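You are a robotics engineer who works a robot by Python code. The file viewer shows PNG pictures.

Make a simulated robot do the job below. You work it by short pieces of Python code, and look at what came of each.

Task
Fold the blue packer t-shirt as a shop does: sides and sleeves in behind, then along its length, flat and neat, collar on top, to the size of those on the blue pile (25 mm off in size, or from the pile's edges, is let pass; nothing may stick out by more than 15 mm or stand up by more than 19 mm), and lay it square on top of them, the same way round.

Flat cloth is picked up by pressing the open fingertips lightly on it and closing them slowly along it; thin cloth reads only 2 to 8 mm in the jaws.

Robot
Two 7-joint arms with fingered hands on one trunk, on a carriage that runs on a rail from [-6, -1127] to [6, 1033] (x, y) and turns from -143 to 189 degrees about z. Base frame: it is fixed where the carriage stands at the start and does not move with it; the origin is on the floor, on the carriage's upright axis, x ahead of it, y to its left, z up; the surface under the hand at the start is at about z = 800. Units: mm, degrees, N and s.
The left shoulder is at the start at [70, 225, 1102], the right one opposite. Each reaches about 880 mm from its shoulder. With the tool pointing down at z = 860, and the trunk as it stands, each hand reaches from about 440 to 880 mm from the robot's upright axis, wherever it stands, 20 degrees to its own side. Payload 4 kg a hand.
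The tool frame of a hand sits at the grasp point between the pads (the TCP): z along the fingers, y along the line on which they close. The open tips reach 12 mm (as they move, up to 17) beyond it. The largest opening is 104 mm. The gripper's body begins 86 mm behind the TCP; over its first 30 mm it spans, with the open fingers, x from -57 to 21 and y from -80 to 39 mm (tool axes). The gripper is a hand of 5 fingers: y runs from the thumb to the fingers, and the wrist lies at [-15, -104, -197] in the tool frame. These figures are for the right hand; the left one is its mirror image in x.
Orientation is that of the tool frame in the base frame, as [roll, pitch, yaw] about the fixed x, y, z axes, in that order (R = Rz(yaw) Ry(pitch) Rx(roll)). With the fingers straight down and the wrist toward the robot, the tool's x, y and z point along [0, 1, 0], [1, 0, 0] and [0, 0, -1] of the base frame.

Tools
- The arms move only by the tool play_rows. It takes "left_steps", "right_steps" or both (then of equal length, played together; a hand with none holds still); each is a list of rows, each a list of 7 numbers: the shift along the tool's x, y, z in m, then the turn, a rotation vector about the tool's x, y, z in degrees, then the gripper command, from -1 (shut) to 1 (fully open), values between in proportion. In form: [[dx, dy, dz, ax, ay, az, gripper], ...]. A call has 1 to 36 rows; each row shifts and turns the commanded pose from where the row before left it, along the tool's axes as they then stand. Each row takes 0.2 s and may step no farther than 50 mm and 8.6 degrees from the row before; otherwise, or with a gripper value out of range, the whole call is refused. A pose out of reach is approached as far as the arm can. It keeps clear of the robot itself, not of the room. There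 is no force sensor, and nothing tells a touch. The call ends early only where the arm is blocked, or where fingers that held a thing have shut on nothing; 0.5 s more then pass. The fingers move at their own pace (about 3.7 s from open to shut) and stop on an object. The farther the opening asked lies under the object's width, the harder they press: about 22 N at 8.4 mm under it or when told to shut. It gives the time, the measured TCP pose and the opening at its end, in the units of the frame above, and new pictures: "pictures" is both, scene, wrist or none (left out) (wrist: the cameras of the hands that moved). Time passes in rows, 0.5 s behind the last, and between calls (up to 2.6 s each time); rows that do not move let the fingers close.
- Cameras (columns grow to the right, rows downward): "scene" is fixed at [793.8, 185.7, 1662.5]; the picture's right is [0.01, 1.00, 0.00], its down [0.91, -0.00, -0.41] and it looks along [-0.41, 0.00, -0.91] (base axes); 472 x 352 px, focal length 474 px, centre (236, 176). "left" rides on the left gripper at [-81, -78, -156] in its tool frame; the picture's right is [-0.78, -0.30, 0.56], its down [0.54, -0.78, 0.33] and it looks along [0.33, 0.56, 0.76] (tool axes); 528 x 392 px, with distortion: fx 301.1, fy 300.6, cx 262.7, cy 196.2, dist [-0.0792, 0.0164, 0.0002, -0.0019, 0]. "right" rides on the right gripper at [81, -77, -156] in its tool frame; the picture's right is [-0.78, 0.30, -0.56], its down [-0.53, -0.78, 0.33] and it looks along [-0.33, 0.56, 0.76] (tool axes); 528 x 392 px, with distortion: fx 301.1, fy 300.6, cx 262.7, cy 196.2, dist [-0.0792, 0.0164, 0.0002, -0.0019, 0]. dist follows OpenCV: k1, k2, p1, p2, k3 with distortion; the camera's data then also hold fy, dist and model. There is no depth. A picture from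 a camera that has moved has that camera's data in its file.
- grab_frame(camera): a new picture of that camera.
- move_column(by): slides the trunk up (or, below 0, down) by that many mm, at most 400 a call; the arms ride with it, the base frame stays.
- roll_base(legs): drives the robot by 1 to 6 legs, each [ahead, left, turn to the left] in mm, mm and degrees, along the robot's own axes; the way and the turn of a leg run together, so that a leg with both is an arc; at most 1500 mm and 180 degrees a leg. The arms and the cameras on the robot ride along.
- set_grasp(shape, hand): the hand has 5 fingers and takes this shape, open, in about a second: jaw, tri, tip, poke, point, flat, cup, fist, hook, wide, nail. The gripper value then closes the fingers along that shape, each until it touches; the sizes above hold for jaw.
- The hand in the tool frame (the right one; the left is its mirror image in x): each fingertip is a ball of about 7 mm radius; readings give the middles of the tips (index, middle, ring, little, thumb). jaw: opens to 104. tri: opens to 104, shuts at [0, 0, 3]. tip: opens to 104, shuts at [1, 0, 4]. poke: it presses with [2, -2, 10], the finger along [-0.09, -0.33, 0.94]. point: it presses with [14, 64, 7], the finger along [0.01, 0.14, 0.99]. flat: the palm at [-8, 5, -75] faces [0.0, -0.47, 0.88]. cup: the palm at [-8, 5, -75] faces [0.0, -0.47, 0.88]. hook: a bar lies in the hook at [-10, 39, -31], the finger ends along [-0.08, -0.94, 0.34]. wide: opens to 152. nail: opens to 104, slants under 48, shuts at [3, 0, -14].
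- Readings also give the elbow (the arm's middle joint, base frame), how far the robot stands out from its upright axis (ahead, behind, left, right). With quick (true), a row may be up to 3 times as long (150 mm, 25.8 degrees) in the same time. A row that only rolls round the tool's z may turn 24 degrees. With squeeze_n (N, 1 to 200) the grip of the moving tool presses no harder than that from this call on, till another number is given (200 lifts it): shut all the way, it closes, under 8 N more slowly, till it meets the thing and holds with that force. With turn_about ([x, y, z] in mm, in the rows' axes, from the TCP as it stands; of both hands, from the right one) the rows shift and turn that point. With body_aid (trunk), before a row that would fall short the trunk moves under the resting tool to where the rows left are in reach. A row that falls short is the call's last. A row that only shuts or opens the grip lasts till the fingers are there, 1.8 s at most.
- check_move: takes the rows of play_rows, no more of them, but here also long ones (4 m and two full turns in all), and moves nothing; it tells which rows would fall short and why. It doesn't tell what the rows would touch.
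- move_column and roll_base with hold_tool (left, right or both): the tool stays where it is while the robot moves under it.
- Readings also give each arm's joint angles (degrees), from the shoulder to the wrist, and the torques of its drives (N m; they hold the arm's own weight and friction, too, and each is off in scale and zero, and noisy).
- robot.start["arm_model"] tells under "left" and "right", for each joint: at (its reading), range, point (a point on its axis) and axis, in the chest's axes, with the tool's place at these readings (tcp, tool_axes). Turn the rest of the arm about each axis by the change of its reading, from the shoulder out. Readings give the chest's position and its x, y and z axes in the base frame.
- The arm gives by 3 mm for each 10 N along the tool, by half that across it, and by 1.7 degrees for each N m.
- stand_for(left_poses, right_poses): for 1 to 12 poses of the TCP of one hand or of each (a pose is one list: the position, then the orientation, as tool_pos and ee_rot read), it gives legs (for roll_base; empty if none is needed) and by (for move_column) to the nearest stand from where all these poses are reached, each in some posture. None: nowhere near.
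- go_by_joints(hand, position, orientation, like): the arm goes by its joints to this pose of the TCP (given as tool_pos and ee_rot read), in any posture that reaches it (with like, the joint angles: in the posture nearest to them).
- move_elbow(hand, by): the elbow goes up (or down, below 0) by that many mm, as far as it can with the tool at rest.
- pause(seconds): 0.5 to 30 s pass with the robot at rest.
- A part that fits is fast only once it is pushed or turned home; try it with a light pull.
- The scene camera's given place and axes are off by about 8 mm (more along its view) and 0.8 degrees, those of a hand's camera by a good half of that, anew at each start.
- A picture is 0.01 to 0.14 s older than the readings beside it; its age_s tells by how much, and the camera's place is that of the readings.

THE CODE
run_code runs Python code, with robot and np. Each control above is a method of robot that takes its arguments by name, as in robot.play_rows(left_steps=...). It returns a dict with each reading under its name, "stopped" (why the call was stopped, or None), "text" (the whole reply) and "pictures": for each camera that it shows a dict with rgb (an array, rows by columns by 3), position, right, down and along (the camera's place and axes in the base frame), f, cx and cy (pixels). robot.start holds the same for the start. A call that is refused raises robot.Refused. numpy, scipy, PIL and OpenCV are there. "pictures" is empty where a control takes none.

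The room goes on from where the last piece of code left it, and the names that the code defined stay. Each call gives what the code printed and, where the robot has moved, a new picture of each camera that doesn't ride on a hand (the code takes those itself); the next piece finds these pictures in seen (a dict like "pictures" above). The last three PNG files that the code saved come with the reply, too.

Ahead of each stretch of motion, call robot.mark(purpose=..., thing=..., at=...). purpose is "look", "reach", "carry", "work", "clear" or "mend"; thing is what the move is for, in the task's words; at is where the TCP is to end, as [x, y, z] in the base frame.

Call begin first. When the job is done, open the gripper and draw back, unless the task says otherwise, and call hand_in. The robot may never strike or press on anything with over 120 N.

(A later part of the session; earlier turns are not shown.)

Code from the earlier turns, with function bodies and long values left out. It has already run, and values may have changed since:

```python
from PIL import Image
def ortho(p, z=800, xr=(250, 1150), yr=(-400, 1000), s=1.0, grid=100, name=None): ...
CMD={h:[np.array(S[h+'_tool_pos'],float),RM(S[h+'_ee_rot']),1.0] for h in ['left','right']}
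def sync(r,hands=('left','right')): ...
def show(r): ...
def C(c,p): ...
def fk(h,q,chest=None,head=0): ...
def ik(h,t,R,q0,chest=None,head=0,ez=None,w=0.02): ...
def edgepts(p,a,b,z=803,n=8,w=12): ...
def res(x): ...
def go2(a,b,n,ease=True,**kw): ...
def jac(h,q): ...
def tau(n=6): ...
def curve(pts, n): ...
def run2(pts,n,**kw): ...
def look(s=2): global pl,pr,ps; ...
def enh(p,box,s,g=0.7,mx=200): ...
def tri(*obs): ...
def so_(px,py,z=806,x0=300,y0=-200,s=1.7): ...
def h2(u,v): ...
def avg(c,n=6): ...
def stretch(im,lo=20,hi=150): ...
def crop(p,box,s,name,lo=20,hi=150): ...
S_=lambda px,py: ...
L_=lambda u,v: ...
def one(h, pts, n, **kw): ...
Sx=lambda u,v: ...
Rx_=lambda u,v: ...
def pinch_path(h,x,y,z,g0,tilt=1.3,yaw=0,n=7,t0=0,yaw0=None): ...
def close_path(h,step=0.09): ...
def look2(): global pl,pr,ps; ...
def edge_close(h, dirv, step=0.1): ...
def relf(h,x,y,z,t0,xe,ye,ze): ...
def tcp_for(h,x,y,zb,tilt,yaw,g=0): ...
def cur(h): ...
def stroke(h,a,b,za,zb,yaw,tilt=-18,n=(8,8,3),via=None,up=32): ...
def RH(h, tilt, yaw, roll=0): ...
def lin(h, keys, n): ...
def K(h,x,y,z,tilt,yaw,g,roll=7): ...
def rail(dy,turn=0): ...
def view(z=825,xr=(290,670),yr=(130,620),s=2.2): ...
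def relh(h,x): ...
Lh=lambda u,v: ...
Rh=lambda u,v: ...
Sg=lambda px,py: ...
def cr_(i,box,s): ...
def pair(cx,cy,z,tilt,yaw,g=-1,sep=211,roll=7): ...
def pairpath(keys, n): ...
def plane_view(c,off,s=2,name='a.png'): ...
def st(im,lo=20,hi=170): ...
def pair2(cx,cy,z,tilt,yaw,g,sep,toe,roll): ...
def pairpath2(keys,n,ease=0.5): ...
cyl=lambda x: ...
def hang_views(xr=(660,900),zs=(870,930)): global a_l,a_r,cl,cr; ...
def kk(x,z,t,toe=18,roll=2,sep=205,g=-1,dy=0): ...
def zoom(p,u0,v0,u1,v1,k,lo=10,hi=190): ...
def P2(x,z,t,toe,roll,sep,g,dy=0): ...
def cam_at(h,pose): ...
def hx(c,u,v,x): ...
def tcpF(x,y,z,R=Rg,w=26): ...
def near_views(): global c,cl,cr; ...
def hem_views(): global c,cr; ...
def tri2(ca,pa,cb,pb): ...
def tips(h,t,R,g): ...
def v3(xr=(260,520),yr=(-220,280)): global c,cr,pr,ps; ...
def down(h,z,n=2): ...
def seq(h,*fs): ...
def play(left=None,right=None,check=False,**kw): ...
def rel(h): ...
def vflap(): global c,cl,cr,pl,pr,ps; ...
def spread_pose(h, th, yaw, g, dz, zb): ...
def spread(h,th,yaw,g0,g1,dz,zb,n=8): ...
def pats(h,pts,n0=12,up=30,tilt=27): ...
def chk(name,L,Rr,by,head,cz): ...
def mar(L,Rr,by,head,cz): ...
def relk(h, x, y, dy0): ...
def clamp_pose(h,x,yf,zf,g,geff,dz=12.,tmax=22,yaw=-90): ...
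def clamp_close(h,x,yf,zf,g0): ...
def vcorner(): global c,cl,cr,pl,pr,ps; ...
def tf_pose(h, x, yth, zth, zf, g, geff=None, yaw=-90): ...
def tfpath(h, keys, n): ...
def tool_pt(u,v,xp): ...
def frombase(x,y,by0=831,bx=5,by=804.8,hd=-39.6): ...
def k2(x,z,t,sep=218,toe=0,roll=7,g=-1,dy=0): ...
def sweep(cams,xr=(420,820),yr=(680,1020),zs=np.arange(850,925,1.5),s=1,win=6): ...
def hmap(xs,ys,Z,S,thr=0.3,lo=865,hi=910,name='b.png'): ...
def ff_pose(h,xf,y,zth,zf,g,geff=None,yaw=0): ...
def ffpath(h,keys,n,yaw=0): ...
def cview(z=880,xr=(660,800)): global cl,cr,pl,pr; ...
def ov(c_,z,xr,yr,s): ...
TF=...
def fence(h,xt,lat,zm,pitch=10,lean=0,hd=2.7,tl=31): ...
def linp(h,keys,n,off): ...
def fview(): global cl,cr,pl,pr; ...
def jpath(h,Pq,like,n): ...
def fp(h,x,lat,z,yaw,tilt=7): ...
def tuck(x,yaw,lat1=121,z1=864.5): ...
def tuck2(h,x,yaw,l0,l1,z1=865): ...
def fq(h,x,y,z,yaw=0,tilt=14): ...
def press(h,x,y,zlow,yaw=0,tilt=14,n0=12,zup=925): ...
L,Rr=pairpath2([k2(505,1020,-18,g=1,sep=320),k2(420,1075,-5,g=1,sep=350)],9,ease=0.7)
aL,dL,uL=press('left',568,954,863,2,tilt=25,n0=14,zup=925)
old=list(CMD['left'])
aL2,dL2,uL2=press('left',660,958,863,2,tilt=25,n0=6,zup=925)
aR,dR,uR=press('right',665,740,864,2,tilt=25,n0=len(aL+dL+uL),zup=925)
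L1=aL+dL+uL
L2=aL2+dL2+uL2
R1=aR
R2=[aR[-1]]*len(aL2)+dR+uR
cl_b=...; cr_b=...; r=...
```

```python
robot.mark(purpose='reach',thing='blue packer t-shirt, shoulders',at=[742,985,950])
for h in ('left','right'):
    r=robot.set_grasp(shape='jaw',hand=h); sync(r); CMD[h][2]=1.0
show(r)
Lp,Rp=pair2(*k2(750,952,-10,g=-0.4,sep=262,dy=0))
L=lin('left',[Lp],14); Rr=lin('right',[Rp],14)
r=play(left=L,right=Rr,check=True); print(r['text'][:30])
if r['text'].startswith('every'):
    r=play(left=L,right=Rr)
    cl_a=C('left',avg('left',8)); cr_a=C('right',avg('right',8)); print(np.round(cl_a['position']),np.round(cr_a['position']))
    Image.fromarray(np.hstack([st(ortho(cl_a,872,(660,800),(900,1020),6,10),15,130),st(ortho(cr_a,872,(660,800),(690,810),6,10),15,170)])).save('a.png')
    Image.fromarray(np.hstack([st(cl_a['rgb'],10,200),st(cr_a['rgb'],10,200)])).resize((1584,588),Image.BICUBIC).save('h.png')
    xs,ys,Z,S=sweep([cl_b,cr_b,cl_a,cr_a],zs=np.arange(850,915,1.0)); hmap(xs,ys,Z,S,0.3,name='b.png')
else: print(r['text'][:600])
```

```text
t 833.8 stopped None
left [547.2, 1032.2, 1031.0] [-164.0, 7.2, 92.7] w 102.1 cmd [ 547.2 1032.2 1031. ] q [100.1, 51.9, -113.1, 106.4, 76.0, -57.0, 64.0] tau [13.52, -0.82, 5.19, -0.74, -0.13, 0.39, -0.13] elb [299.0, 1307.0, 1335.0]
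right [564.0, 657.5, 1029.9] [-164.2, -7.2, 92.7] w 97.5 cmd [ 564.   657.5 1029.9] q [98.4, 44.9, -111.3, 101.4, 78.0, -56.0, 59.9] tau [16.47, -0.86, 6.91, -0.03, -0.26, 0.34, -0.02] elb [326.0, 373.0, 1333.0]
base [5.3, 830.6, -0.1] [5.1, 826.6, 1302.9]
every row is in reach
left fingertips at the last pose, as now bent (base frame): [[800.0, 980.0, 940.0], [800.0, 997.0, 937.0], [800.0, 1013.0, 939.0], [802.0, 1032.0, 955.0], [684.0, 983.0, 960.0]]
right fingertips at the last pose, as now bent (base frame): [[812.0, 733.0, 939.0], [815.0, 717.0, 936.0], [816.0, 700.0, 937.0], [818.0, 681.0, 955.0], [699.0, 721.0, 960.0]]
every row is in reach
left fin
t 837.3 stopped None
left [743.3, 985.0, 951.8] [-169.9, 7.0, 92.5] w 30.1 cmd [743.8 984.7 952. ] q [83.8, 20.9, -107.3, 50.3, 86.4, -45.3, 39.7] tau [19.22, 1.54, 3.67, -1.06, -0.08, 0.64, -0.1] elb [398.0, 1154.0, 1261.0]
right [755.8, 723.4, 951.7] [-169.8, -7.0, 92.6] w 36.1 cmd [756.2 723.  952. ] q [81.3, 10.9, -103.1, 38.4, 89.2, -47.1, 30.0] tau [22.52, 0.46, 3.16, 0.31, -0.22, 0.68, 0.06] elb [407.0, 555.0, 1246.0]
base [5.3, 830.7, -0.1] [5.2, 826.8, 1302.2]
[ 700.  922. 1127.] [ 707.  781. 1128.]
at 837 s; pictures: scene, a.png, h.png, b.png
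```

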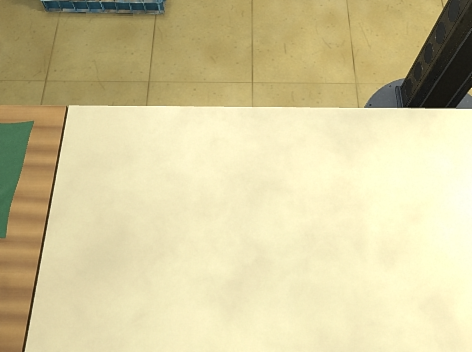

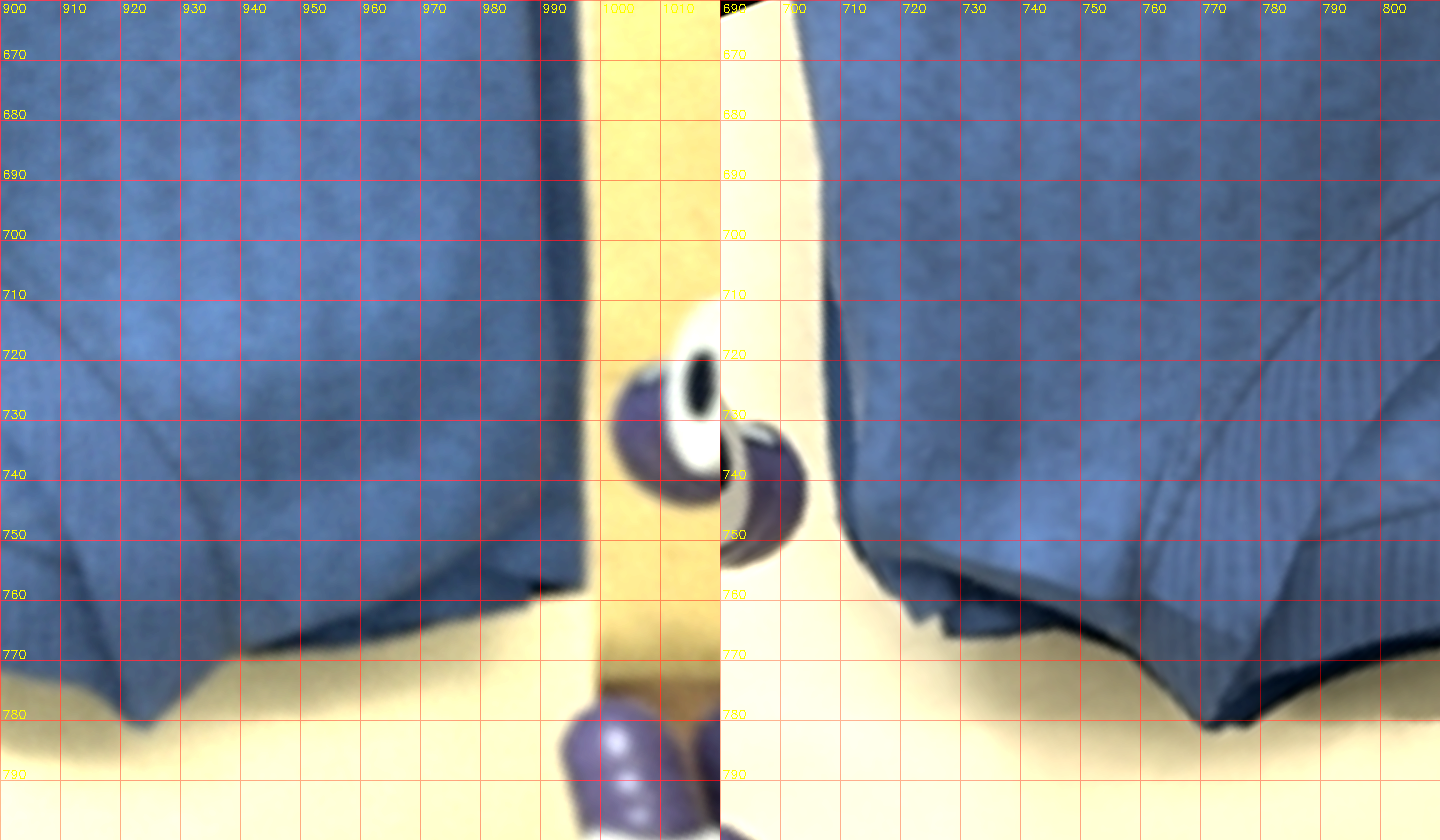

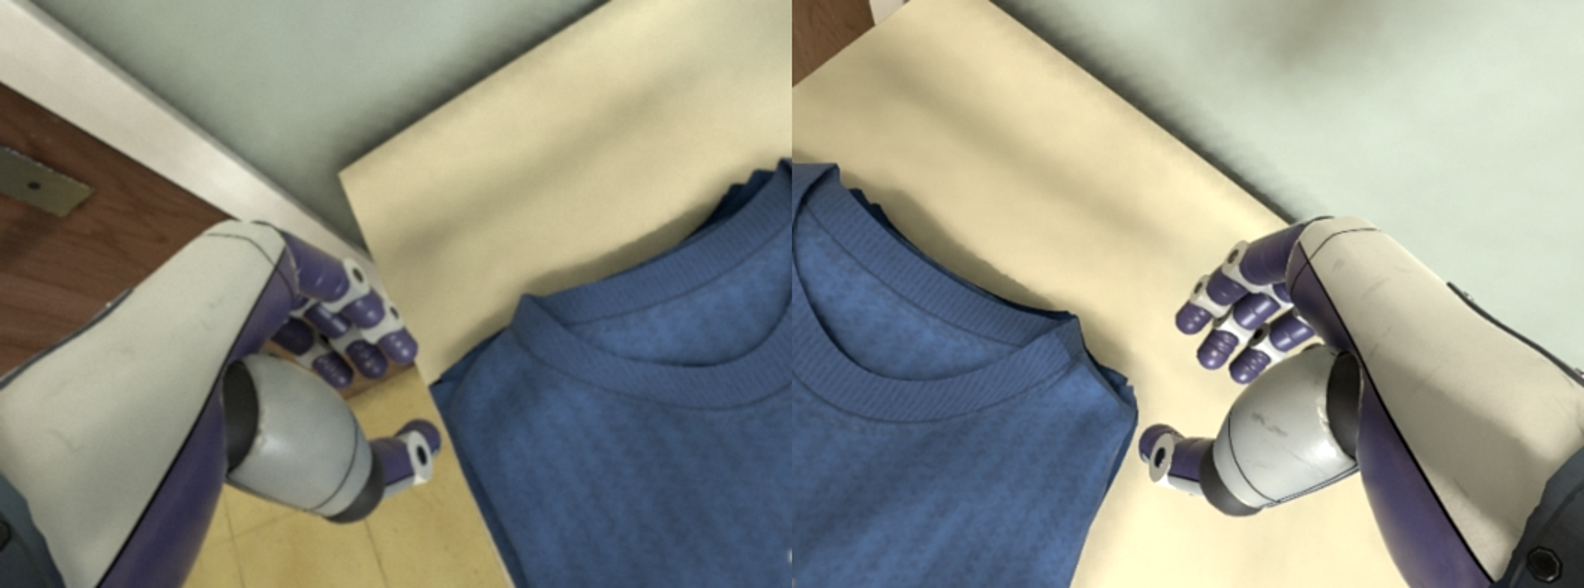

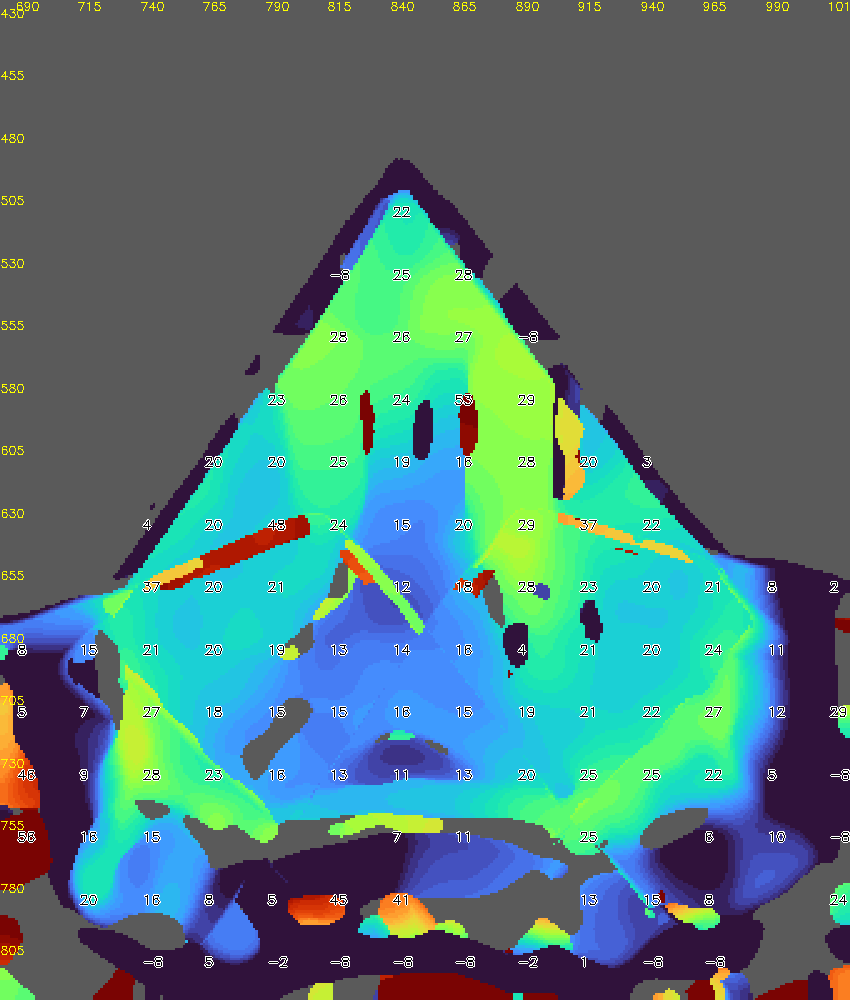

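```python
SX={'left':(755,976,14),'right':(757,738,-8)}
AP={};CLS={}
for h in SX:
    xe,y,yw=SX[h]; d=np.array([np.cos(np.radians(yw)),np.sin(np.radians(yw))]); q=lambda s_:list(np.array([xe,y])+d*s_)
    k0=q(13)+[896,893,-0.42]
    AP[h]=lin(h,[ff_pose(h,*k0,yaw=yw)],8)
    CLS[h]=ffpath(h,[k0,q(12)+[875,871.5,-0.44],q(5)+[874.5,871.5,-0.68],q(1)+[875,872.5,-0.86]],14,yaw=yw)
    t,R,g=CLS[h][-1]; CLS[h]+=[(t+np.array([0.3*i,0,0.8*i]),R,-1.0) for i in range(1,4)]
    for t,R,g in CLS[h][3::4]: print(h,np.round(t,1),round(g,2),np.round(tips(h,t,R,g)[[0,1,2,4]],0).tolist())
r=play(left=AP['left']+CLS['left'],right=AP['right']+CLS['right'],check=True); print(r['text'][:40])
if r['text'].startswith('every'):
    robot.mark(purpose='reach',thing='blue packer t-shirt, shoulders',at=[747,974,879])
    try: r=play(left=AP['left']+CLS['left'],right=AP['right']+CLS['right'])
    except RuntimeError as e: print(e)
    cview(874,(670,810))
else: print(r['text'][:700])
```

```text
left [746.2 974.  880.5] -0.43 [[769.0, 973.0, 876.0], [764.0, 989.0, 874.0], [762.0, 1006.0, 876.0], [724.0, 968.0, 879.0]]
left [745.5 973.9 876.4] -0.55 [[765.0, 972.0, 872.0], [761.0, 988.0, 870.0], [758.0, 1005.0, 872.0], [726.0, 969.0, 875.0]]
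left [745.3 973.8 876.4] -0.8 [[758.0, 970.0, 872.0], [754.0, 987.0, 870.0], [752.0, 1003.0, 872.0], [732.0, 970.0, 874.0]]
left [746.4 974.  878.6] -1.0 [[754.0, 969.0, 875.0], [750.0, 986.0, 873.0], [748.0, 1002.0, 875.0], [738.0, 972.0, 876.0]]
right [748.  739.1 880.5] -0.43 [[770.0, 743.0, 876.0], [768.0, 726.0, 874.0], [767.0, 709.0, 876.0], [725.0, 742.0, 879.0]]
right [747.4 739.1 876.4] -0.55 [[766.0, 743.0, 872.0], [764.0, 726.0, 870.0], [763.0, 710.0, 872.0], [728.0, 742.0, 875.0]]
right [747.1 739.2 876.4] -0.8 [[760.0, 744.0, 872.0], [757.0, 727.0, 870.0], [756.0, 711.0, 872.0], [734.0, 741.0, 874.0]]
right [748.2 739.1 878.6] -1.0 [[756.0, 745.0, 875.0], [753.0, 728.0, 873.0], [752.0, 712.0, 875.0], [740.0, 740.0, 876.0]]
every row is in reach
left fingertips at the last pose, as now bent (base frame): [[768.0, 973.0, 875.0], [765.0, 990.0, 873.0], [763.0, 1006.0, 875.0], [761.0, 1022.0, 885.0], [725.0, 969.0, 878.0]]
right fingertips at the last pose, as now bent (base frame): [[776.0, 742.0, 874.0], [769.0, 726.0, 872.0], [767.0, 709.0, 873.0], [768.0, 692.0, 884.0], [724.0, 742.0, 878.0]]
every row is in reach
left fingertips at
t 843.0 stopped None
left [746.6, 974.5, 879.7] [-176.2, 6.7, 103.7] w 4.4 cmd [746.7 974.  879.4] q [78.6, 16.1, -115.1, 48.7, 68.4, -37.9, 70.0] tau [18.14, 0.89, 3.17, -1.54, -0.17, 0.29, -0.11] elb [400.0, 1127.0, 1229.0]
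right [747.7, 738.5, 879.4] [-176.2, -6.9, 82.2] w 1.6 cmd [748.5 739.1 879.4] q [77.3, 8.6, -114.0, 42.7, 72.1, -37.1, 62.9] tau [21.29, -0.29, 3.42, -1.39, -0.27, 0.39, -0.08] elb [403.0, 567.0, 1220.0]
base [5.3, 830.6, -0.1] [4.9, 826.5, 1302.5]
[ 699.  898. 1049.] [ 692.  807. 1050.]
at 847 s; pictures: scene, a.png, h.png
```

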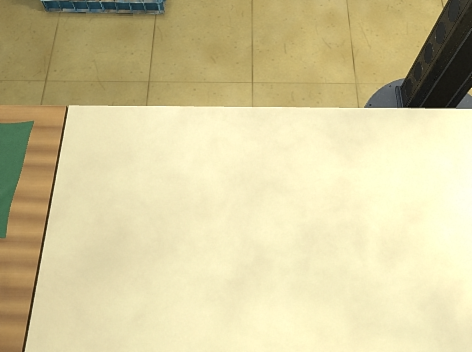

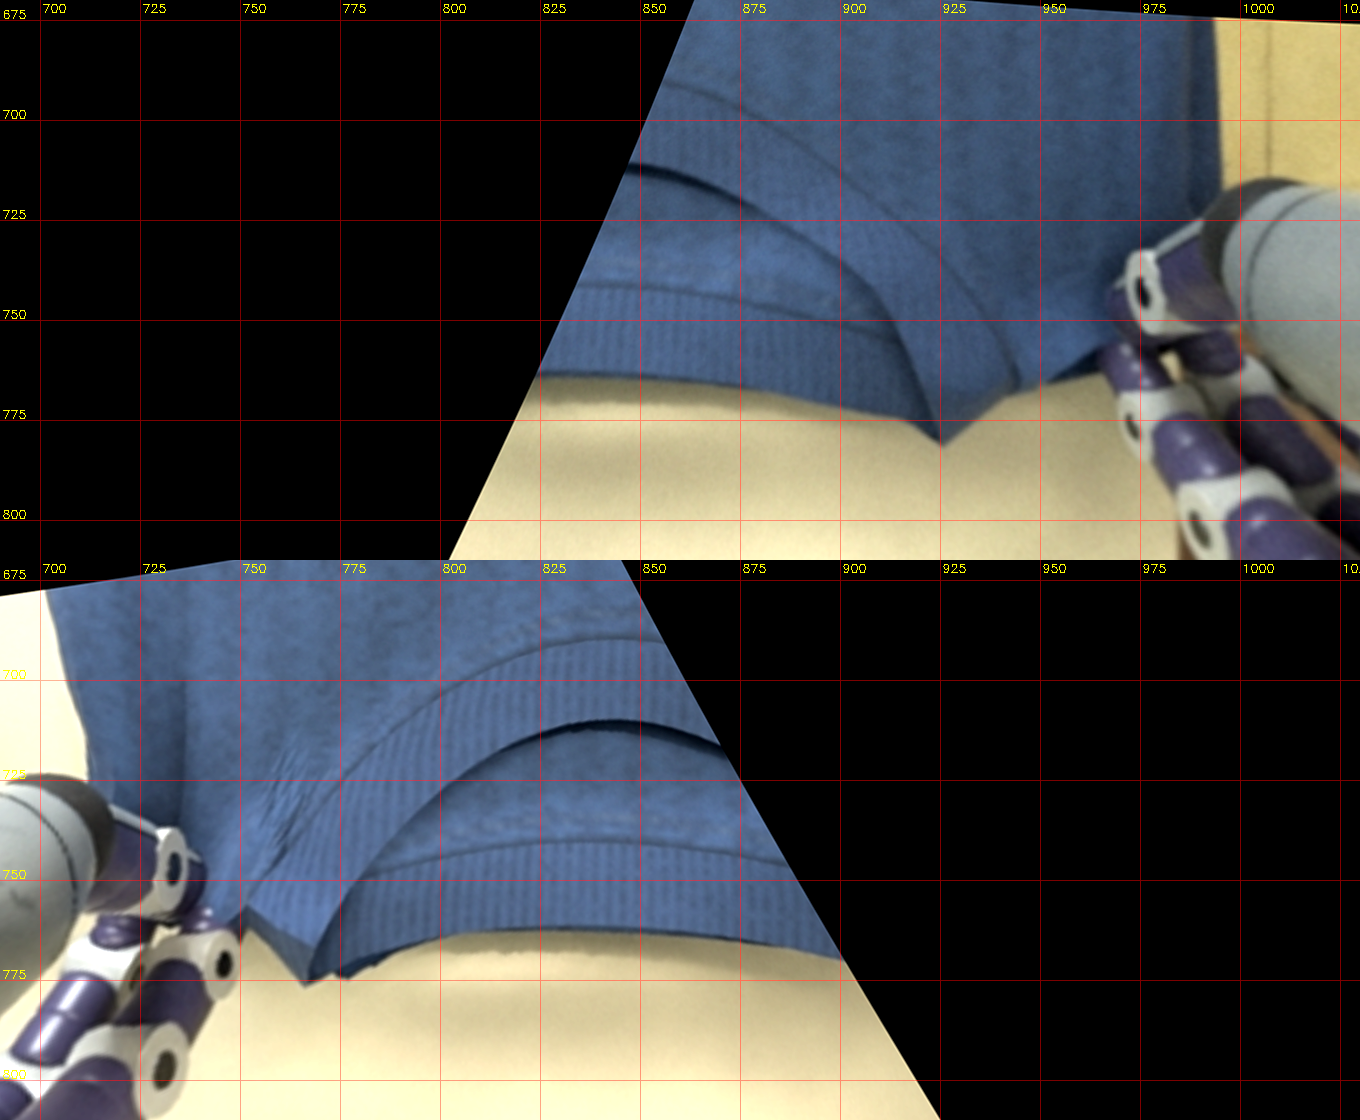

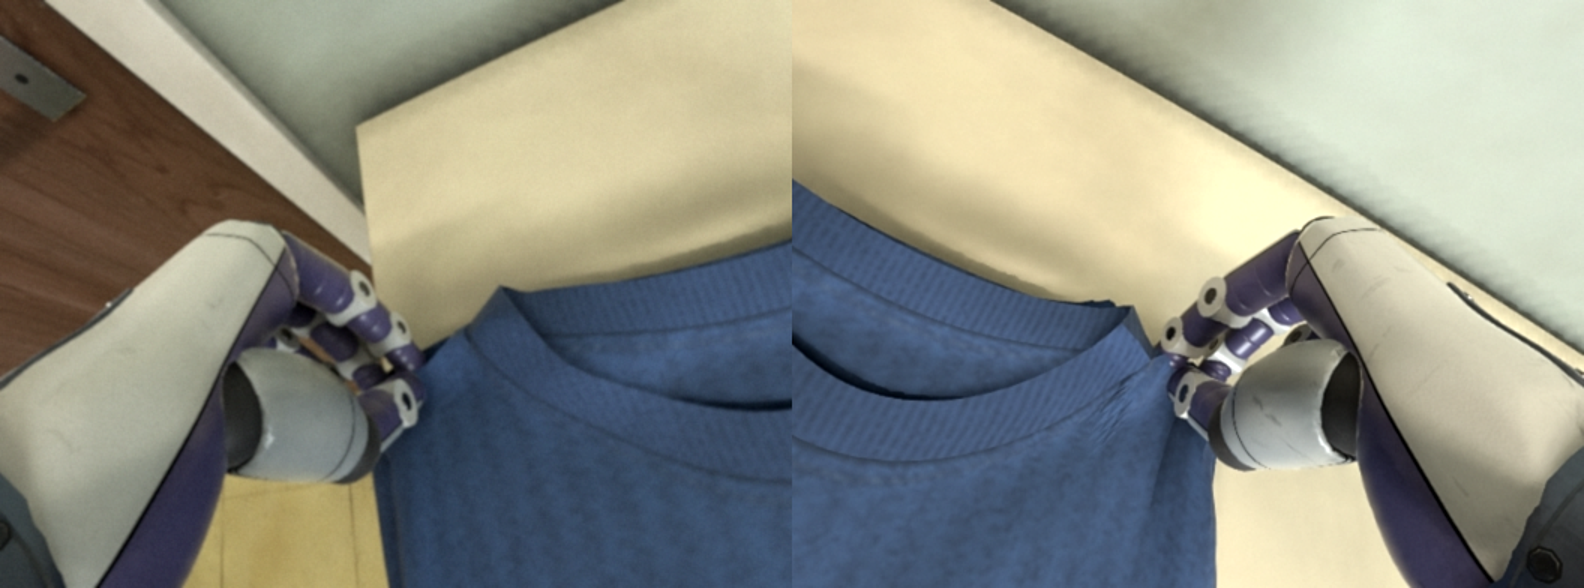

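```python
D={'left':np.array([13,1,0.]),'right':np.array([12,3,0.])}
P={};Q={}
for h in D:
    t,R,g=CMD[h]; t1=t+D[h]+[0,0,3]
    P[h]=lin(h,[(t+D[h]*0.15+[0,0,7],R,-1.0),(t+D[h]*0.75+[0,0,9],R,-1.0),(t1,R,-1.0)],9)
    d=R[:,1]*[1,1,0]; Q[h]=[]
    for i in range(1,7):
        gg=-1+0.5*i/6; ge=-1+0.5*(i-1)/6
        Q[h].append((t1+d*26*(ge+1)*0.9+[0,0,0.3*i],R,gg))
    Q[h].append((Q[h][-1][0]+d*2,R,-0.5))
robot.mark(purpose='work',thing='blue packer t-shirt, shoulders',at=[760,975,882])
try:
    r=play(left=P['left'],right=P['right'])
    robot.mark(purpose='clear',thing='blue packer t-shirt, shoulders',at=[744,985,952])
    r=play(left=Q['left'],right=Q['right'])
except RuntimeError as e: print(e)
cview(874,(670,810))
```

```text
t 850.1 stopped None
left [758.9, 975.4, 882.1] [-176.2, 6.7, 103.7] w 0.2 cmd [759.7 975.  882.4] q [77.5, 14.1, -113.1, 43.3, 71.5, -37.9, 64.5] tau [19.08, 0.77, 3.03, -1.38, -0.21, 0.48, -0.07] elb [401.0, 1115.0, 1223.0]
right [760.2, 741.6, 881.9] [-176.2, -6.9, 82.2] w 0.0 cmd [760.5 742.1 882.4] q [75.9, 5.7, -111.5, 35.7, 75.4, -37.4, 56.4] tau [21.86, -0.42, 3.12, -0.5, -0.26, 0.53, -0.03] elb [402.0, 585.0, 1213.0]
base [5.3, 830.6, -0.1] [5.0, 826.7, 1302.6]
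t 852.7 stopped None
left [770.9, 977.8, 884.2] [-176.2, 6.7, 103.7] w 23.7 cmd [771.1 977.7 884.2] q [76.4, 11.9, -111.0, 37.2, 74.8, -37.8, 58.3] tau [19.02, 0.68, 2.71, -1.49, -0.2, 0.55, -0.08] elb [402.0, 1102.0, 1216.0]
right [771.3, 740.9, 883.4] [-176.2, -6.9, 82.2] w 25.1 cmd [772.2 740.5 884.2] q [74.4, 2.6, -108.7, 28.0, 78.8, -37.5, 48.9] tau [21.25, -0.85, 2.89, -0.98, -0.23, 0.63, -0.03] elb [400.0, 603.0, 1205.0]
base [5.3, 830.6, -0.1] [5.1, 826.7, 1302.5]
[ 724.  902. 1053.] [ 716.  809. 1054.]
at 857 s; pictures: scene, a.png, h.png
```

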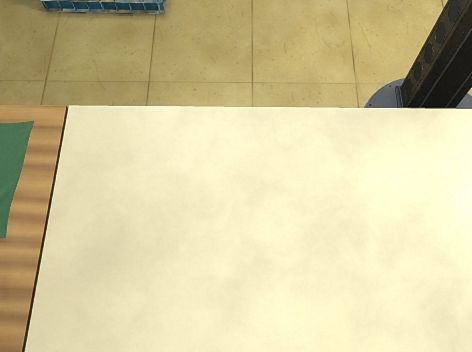

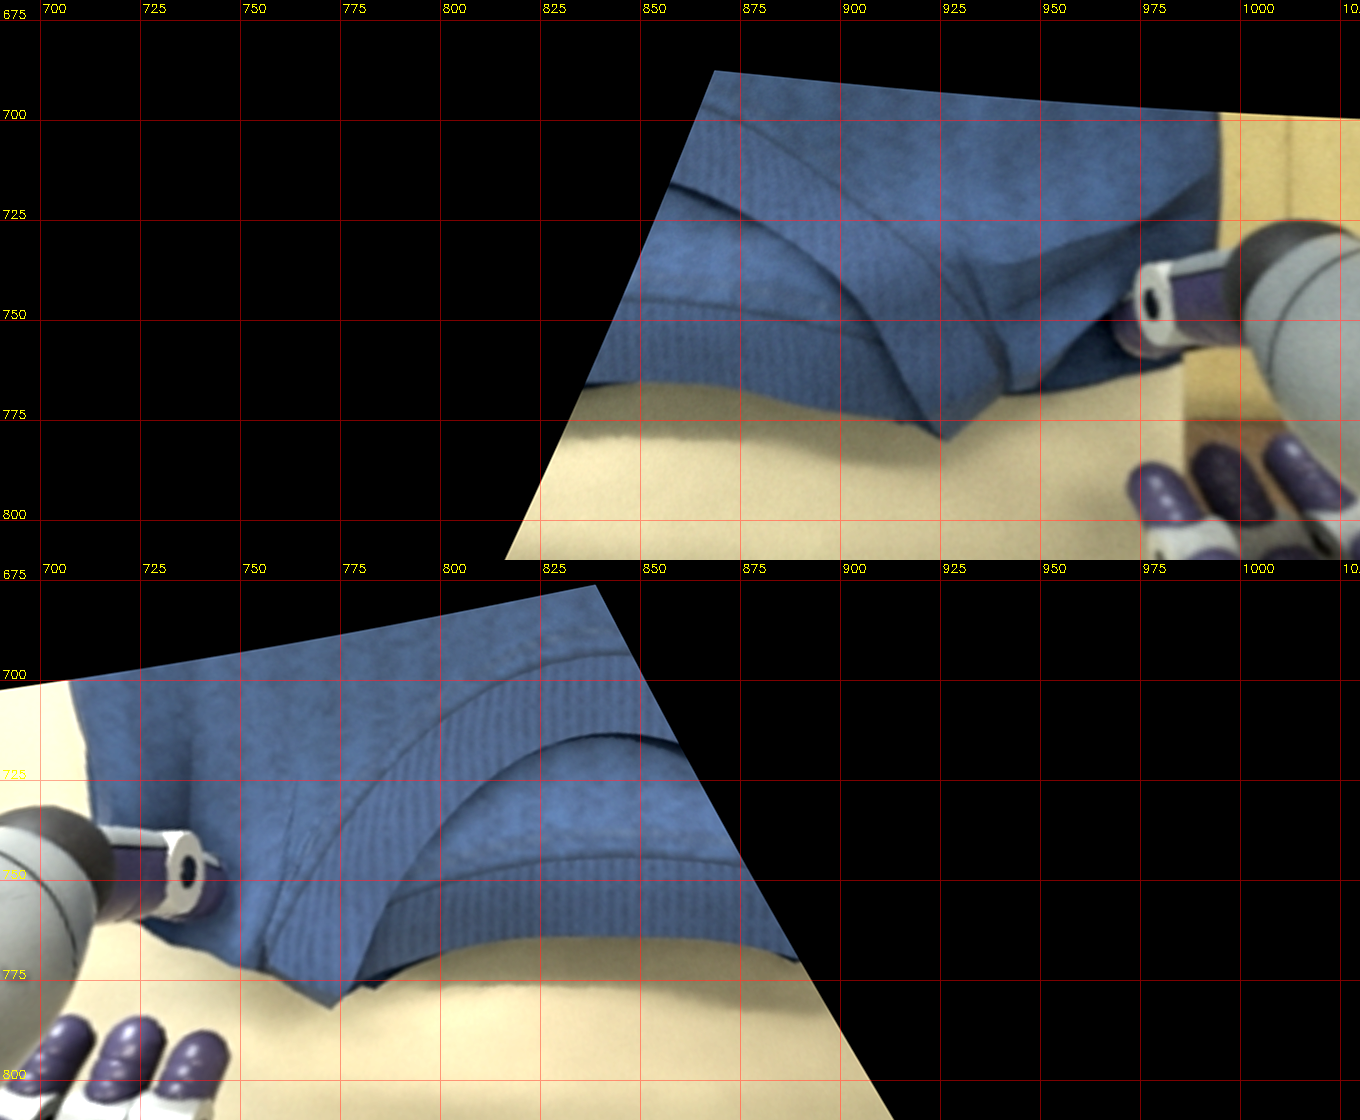

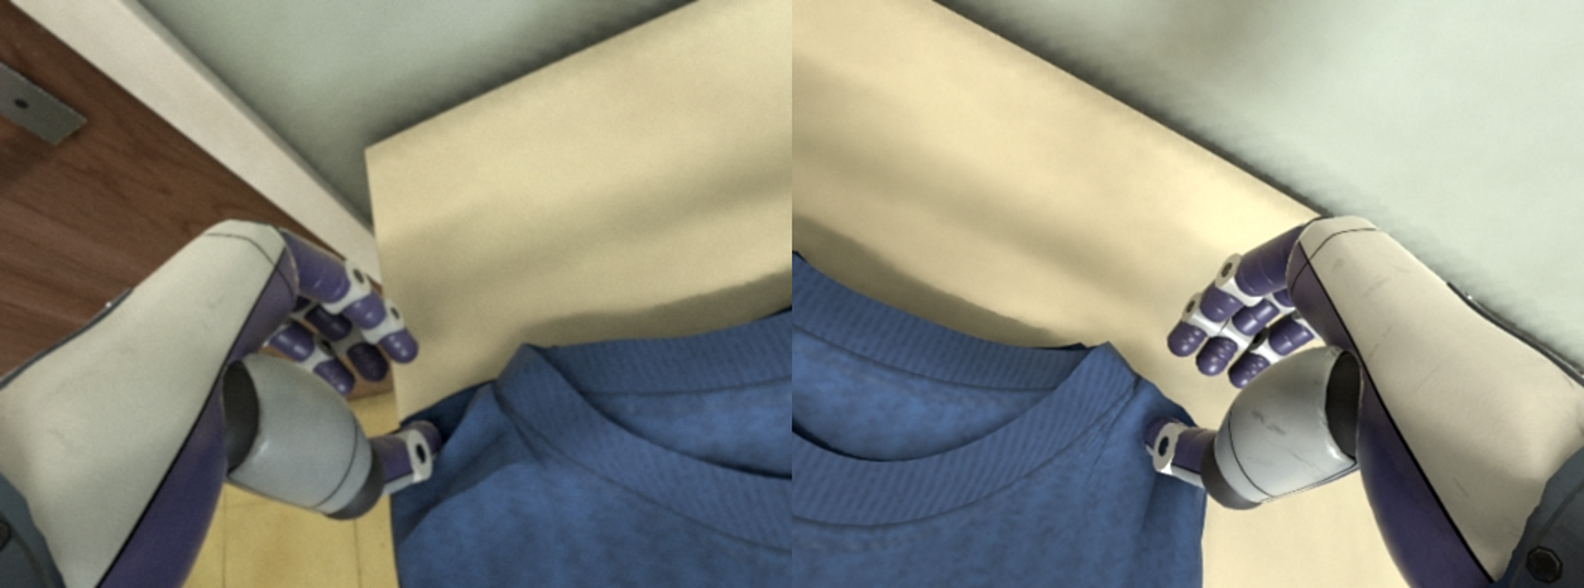

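```python
Lp,Rp=pair2(*k2(750,952,-10,g=-0.4,sep=262,dy=0))
P={}
for h,e in (('left',Lp),('right',Rp)):
    t,R,g=CMD[h]; P[h]=lin(h,[(t+[1,0,30],R,g),e],8)
r=play(left=P['left'],right=P['right'])
cl_a=C('left',avg('left',8)); cr_a=C('right',avg('right',8))
Image.fromarray(np.hstack([st(ortho(cl_a,872,(660,800),(900,1020),6,10),15,130),st(ortho(cr_a,872,(660,800),(690,810),6,10),15,170)])).save('a.png')
Image.fromarray(np.hstack([st(cl_a['rgb'],10,200),st(cr_a['rgb'],10,200)])).resize((1584,588),Image.BICUBIC).save('h.png')
```

```text
t 862.2 stopped None
left [743.0, 984.9, 952.3] [-169.8, 6.8, 92.8] w 30.1 cmd [743.8 984.7 952. ] q [83.9, 20.9, -107.2, 50.6, 85.8, -45.8, 40.4] tau [19.31, 1.22, 3.76, -1.01, -0.05, 0.55, -0.09] elb [398.0, 1154.0, 1261.0]
right [755.7, 723.5, 951.4] [-169.6, -6.8, 92.9] w 30.6 cmd [756.2 723.  952. ] q [81.5, 10.6, -103.9, 38.2, 90.0, -47.1, 29.7] tau [22.74, 0.4, 3.67, 0.02, -0.21, 0.57, 0.11] elb [407.0, 556.0, 1247.0]
base [5.3, 830.6, -0.1] [5.1, 826.7, 1301.5]
at 862 s; pictures: scene, a.png, h.png
```

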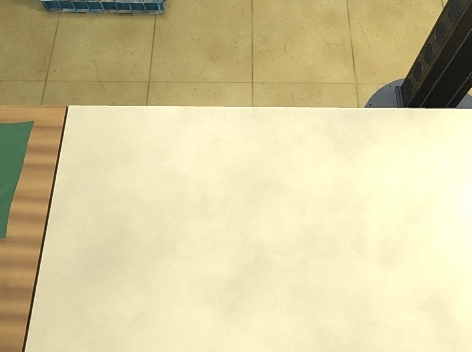

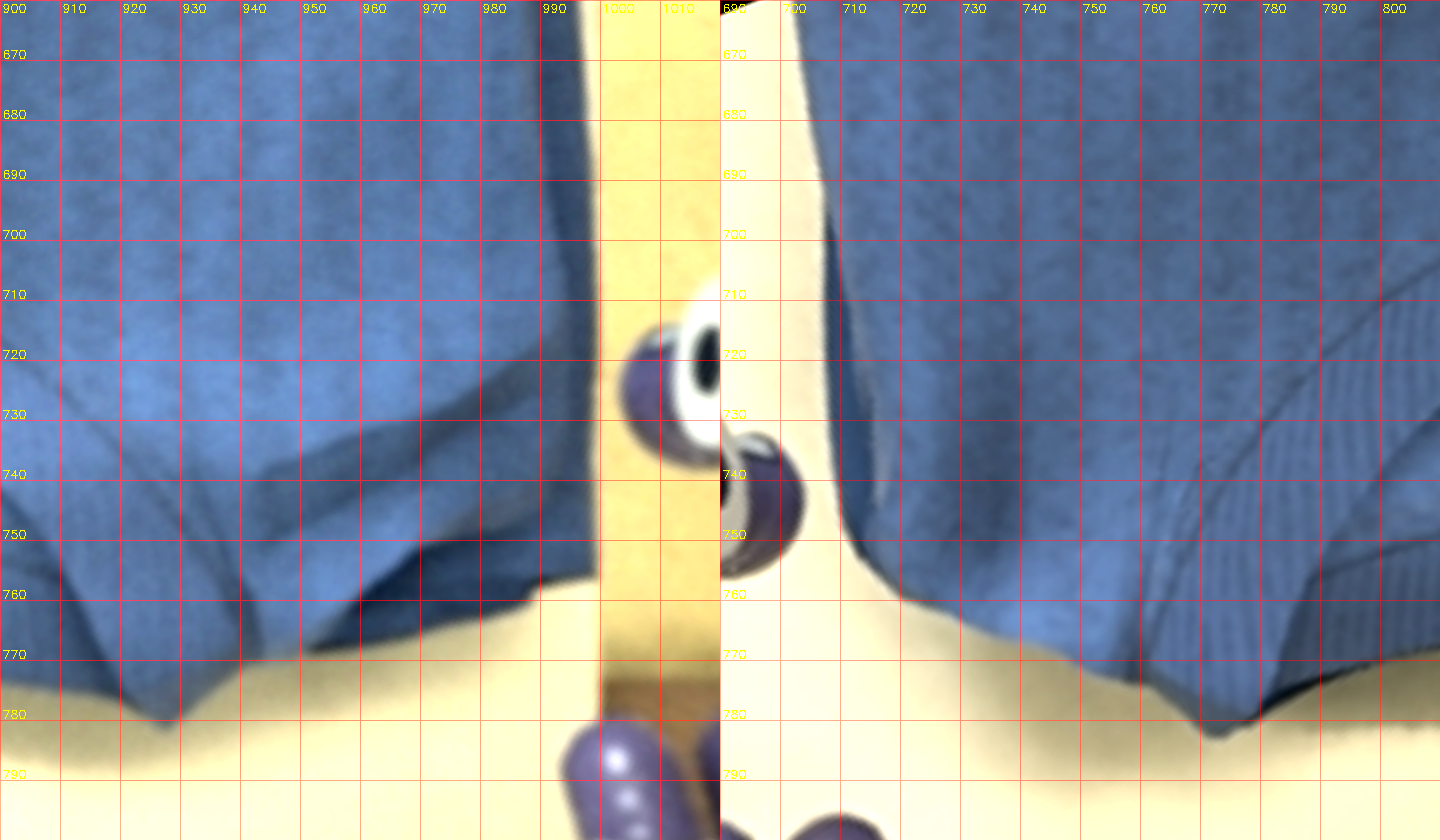

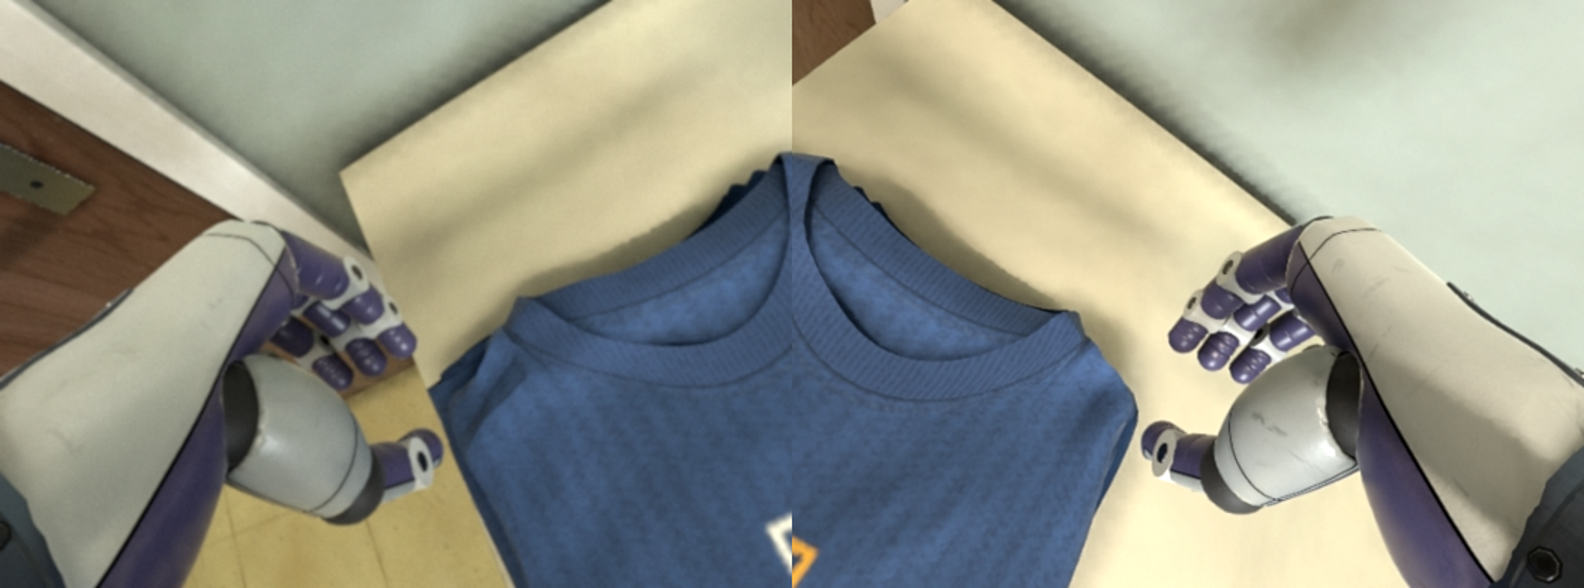

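```python
robot.mark(purpose='reach',thing='blue packer t-shirt, left shoulder',at=[620,945,860])
P={'left':lin('left',[K('left',660,965,945,2,6,-0.4,roll=3)],7),'right':lin('right',[K('right',640,670,975,-6,10,-0.4,roll=5)],7)}
r=play(left=P['left'],right=P['right'])
for h in ('left','right'):
    r=robot.set_grasp(shape='flat',hand=h); sync(r); CMD[h][2]=1.0
o=TF['left'][1]; yw=12
S1_=linp('left',[fq('left',712,964,905,yw,12),fq('left',716,965,879,yw,12),fq('left',728,967,876,yw,12),fq('left',752,971,874.5,yw,12)],22,o)
old=list(CMD['left']); CMD['left']=list(S1_[-1]); U1=linp('left',[fq('left',754,971,895,yw,12),fq('left',775,1030,960,0,-8)],10,o); CMD['left']=old
t,R,g=S1_[-1]; print(np.round(t+TF['left']@R.T).tolist())
r=play(left=S1_+U1,check=True); print(r['text'][:30])
if r['text'].startswith('every'):
    robot.mark(purpose='work',thing='blue packer t-shirt, left shoulder',at=[int(v) for v in t])
    r=play(left=S1_)
    robot.mark(purpose='clear',thing='blue packer t-shirt, left shoulder',at=[int(v) for v in U1[-1][0]])
    r=play(left=U1)
    cl_a2=C('left',avg('left',8)); print(np.round(cl_a2['position']))
    Image.fromarray(np.hstack([st(ortho(c_,872,(660,800),(900,1020),6,10),15,130) for c_ in (cl_a,cl_a2)])).save('a.png')
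    Image.fromarray(st(cl_a2['rgb'],10,200)).resize((1056,784),Image.BICUBIC).save('h.png')
else: print(r['text'][:600])
```

```text
t 864.2 stopped None
left [659.9, 965.0, 945.3] [178.1, 2.8, 95.8] w 30.1 cmd [660. 965. 945.] q [87.9, 30.5, -116.2, 87.4, 44.3, -50.6, 90.3] tau [16.13, 0.33, 4.69, -0.71, -0.31, 0.12, -0.15] elb [378.0, 1207.0, 1285.0]
right [639.3, 670.4, 975.0] [-173.9, -5.1, 100.0] w 30.6 cmd [640. 670. 975.] q [90.5, 37.1, -112.4, 87.3, 68.1, -43.0, 54.8] tau [18.42, 0.09, 6.59, 0.69, -0.23, 0.37, 0.11] elb [356.0, 410.0, 1300.0]
base [5.3, 830.6, -0.1] [5.1, 826.5, 1305.0]
[[749.0, 949.0, 881.0], [752.0, 971.0, 874.0], [741.0, 990.0, 882.0], [709.0, 1006.0, 884.0], [708.0, 904.0, 890.0]]
every row is in reach
left fingertips at the last pose, as now bent (base frame): [[765.0, 1008.0, 968.0], [771.0, 1031.0, 959.0], [766.0, 1053.0, 967.0], [745.0, 1075.0, 982.0], [729.0, 980.0, 996.0]]
every row is in reach
left fin
t 870.9 stopped None
left [656.0, 939.4, 835.2] [167.8, 0.1, 101.9] w 0.0 cmd [655.8 939.6 833.9] q [73.1, 19.6, -118.6, 76.8, 19.7, -58.1, 112.7] tau [15.78, 0.92, 3.84, -0.47, -0.5, -0.34, -0.07] elb [386.0, 1148.0, 1198.0]
right [639.3, 670.3, 975.2] [-173.9, -5.1, 100.0] w 0.0 cmd [639.6 670.5 975.1] q [91.6, 36.9, -113.5, 87.4, 69.0, -42.6, 54.9] tau [18.51, -0.31, 6.68, 0.14, -0.37, 0.51, -0.02] elb [357.0, 411.0, 1302.0]
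base [5.3, 830.6, -0.1] [4.9, 826.6, 1301.9]
t 873.4 stopped None
left [666.7, 1019.5, 957.3] [-172.1, 0.3, 90.2] w 0.0 cmd [ 666.5 1019.3  956.3] q [93.4, 33.1, -119.8, 79.9, 69.9, -45.0, 61.8] tau [17.02, -0.04, 4.64, -1.27, -0.28, 0.3, -0.07] elb [371.0, 1221.0, 1309.0]
right [639.6, 670.3, 975.0] [-173.9, -5.1, 100.0] w 0.0 cmd [639.6 670.5 975.1] q [91.8, 36.9, -113.6, 87.4, 69.2, -42.6, 54.8] tau [18.63, -0.58, 6.92, 0.13, -0.35, 0.47, 0.06] elb [357.0, 411.0, 1301.0]
base [5.3, 830.7, -0.1] [5.1, 826.7, 1300.8]
[ 615.  938. 1122.]
at 873 s; pictures: scene, a.png, h.png
```

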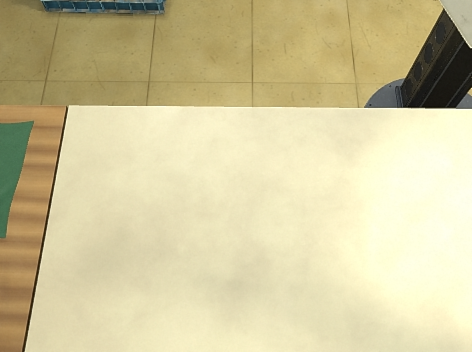

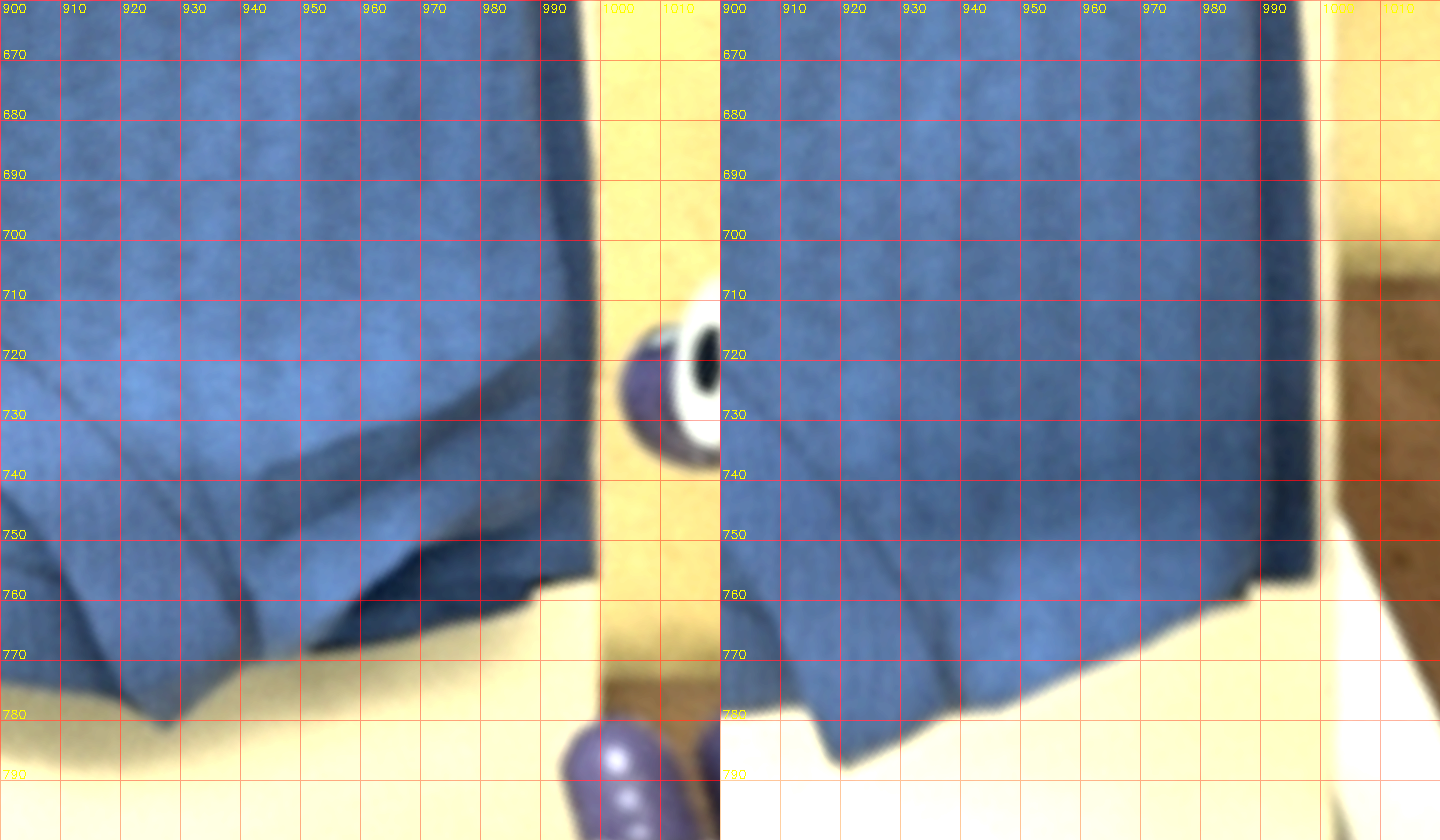

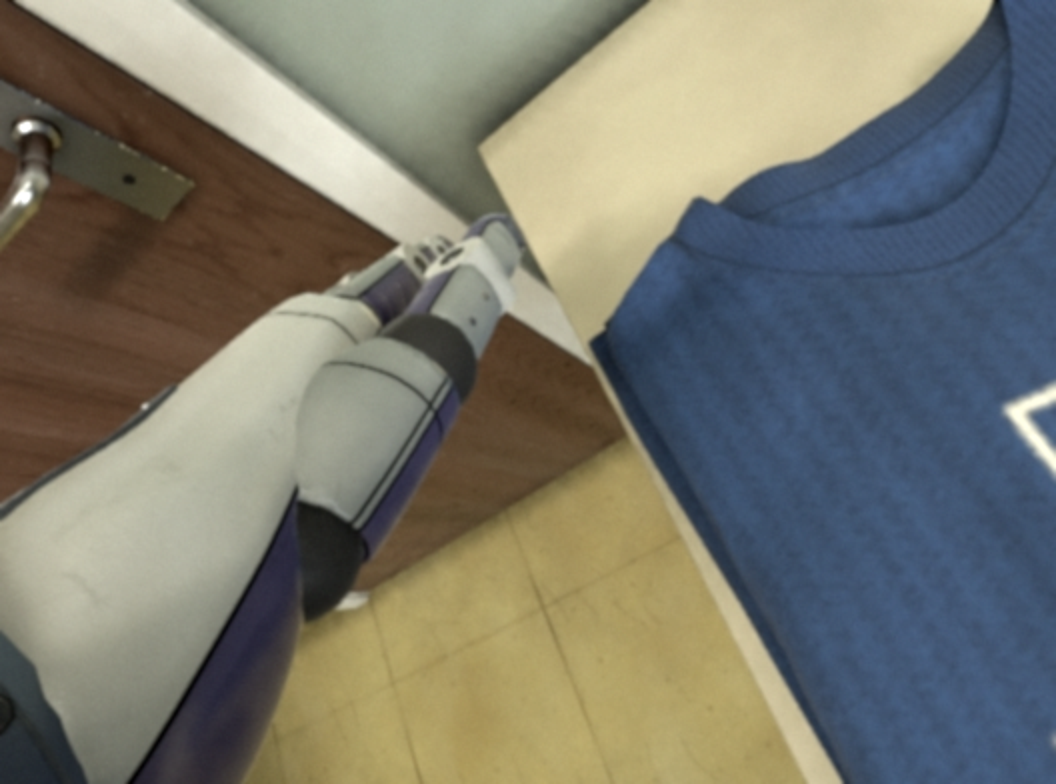

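```python
def tuckrun(h,stations,l0,l1s,tilt=11):
    s=1 if h=='left' else -1; o=TF[h][1]; old=list(CMD[h]); out=[]
    for i,((x,yw),l1) in enumerate(zip(stations,l1s)):
        f=lambda l,z:fp(h,x,s*l,z,-s*yw,tilt)
        if i==0: a=linp(h,[fp(h,x+25,s*205,935,-s*yw*0.55,tilt*0.5),f(l0+27,882)],16,o)
        else: a=linp(h,[f(l0+27,880)],5,o)
        CMD[h]=list(a[-1]); b=linp(h,[f(l0+15,871),f(l0,867),f(l1,864.5)],11,o)
        CMD[h]=list(b[-1]); c_=linp(h,[f(l1+2,873),f(l0+9,877),f(l0+27,882)],6,o)
        CMD[h]=list(c_[-1]); out.append((a,b+c_))
    CMD[h]=old; return out
STN=[(700,68),(630,77),(556,84),(484,87)]
RL=tuckrun('left',STN,139,[129,129,129,129]); RRr=tuckrun('right',STN,147,[134,133,134,133])
r=play(left=RL[0][0]+RL[0][1],right=RRr[0][0]+RRr[0][1],check=True); print(r['text'][:500])
for h,A in (('left',RL[0][0]),('right',RRr[0][0])): print([tuple(int(v) for v in (w[0],w[1]-cyl(w[0]),w[2])) for w in [(lambda W:W[W[:,2].argmin()])(t+TF[h]@R.T) for t,R,g in A[::2]]])
for h,RR_ in (('left',RL),('right',RRr)):
    q=np.array([62,48,-96,68,136,-45,-92.])
    print(h,[(lambda z:(round(z[1],1),int(z[3])))(ik(h,b[10][0],b[10][1],q,chest=[5,830,1302],head=0)) for a,b in RR_])
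```

```text
every row is in reach
left fingertips at the last pose, as now bent (base frame): [[674.0, 1020.0, 886.0], [700.0, 1019.0, 883.0], [717.0, 1036.0, 886.0], [728.0, 1066.0, 893.0], [632.0, 1049.0, 901.0]]
right fingertips at the last pose, as now bent (base frame): [[674.0, 674.0, 886.0], [700.0, 676.0, 882.0], [715.0, 658.0, 880.0], [728.0, 628.0, 889.0], [633.0, 645.0, 900.0]]
every row is in reach
left fingertips at the last pose, as now bent (base frame): [[674.0, 1020.0, 886.0], [700.0, 1019.0, 883.0], [717.0, 1036.0, 886.0], [728.0, 1066.0, 893.0], [632.0, 1049.0, 901.0]]
right fingertips at the last pose, as now bent (base frame): [[674.0, 674.0, 886.0], [700.0, 676.0, 882.0], [715.0, 658.0, 880.0], [728.0, 628.0, 889.0], [633.0, 645.0, 900.0]]
[(771, 179, 959), (760, 190, 957), (748, 198, 952), (735, 203, 943), (723, 204, 933), (714, 198, 919), (706, 185, 902), (701, 171, 887)]
[(746, -179, 978), (741, -189, 968), (735, -199, 956), (728, -204, 941), (720, -203, 926), (713, -198, 910), (706, -188, 896), (701, -178, 885)]
left [(np.float64(0.0), 36), (np.float64(0.0), 42), (np.float64(0.0), 36), (np.float64(0.0), 40)]
right [(np.float64(0.0), 41), (np.float64(0.0), 42), (np.float64(0.0), 42), (np.float64(0.0), 42)]
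at 873 s; pictures: scene
```

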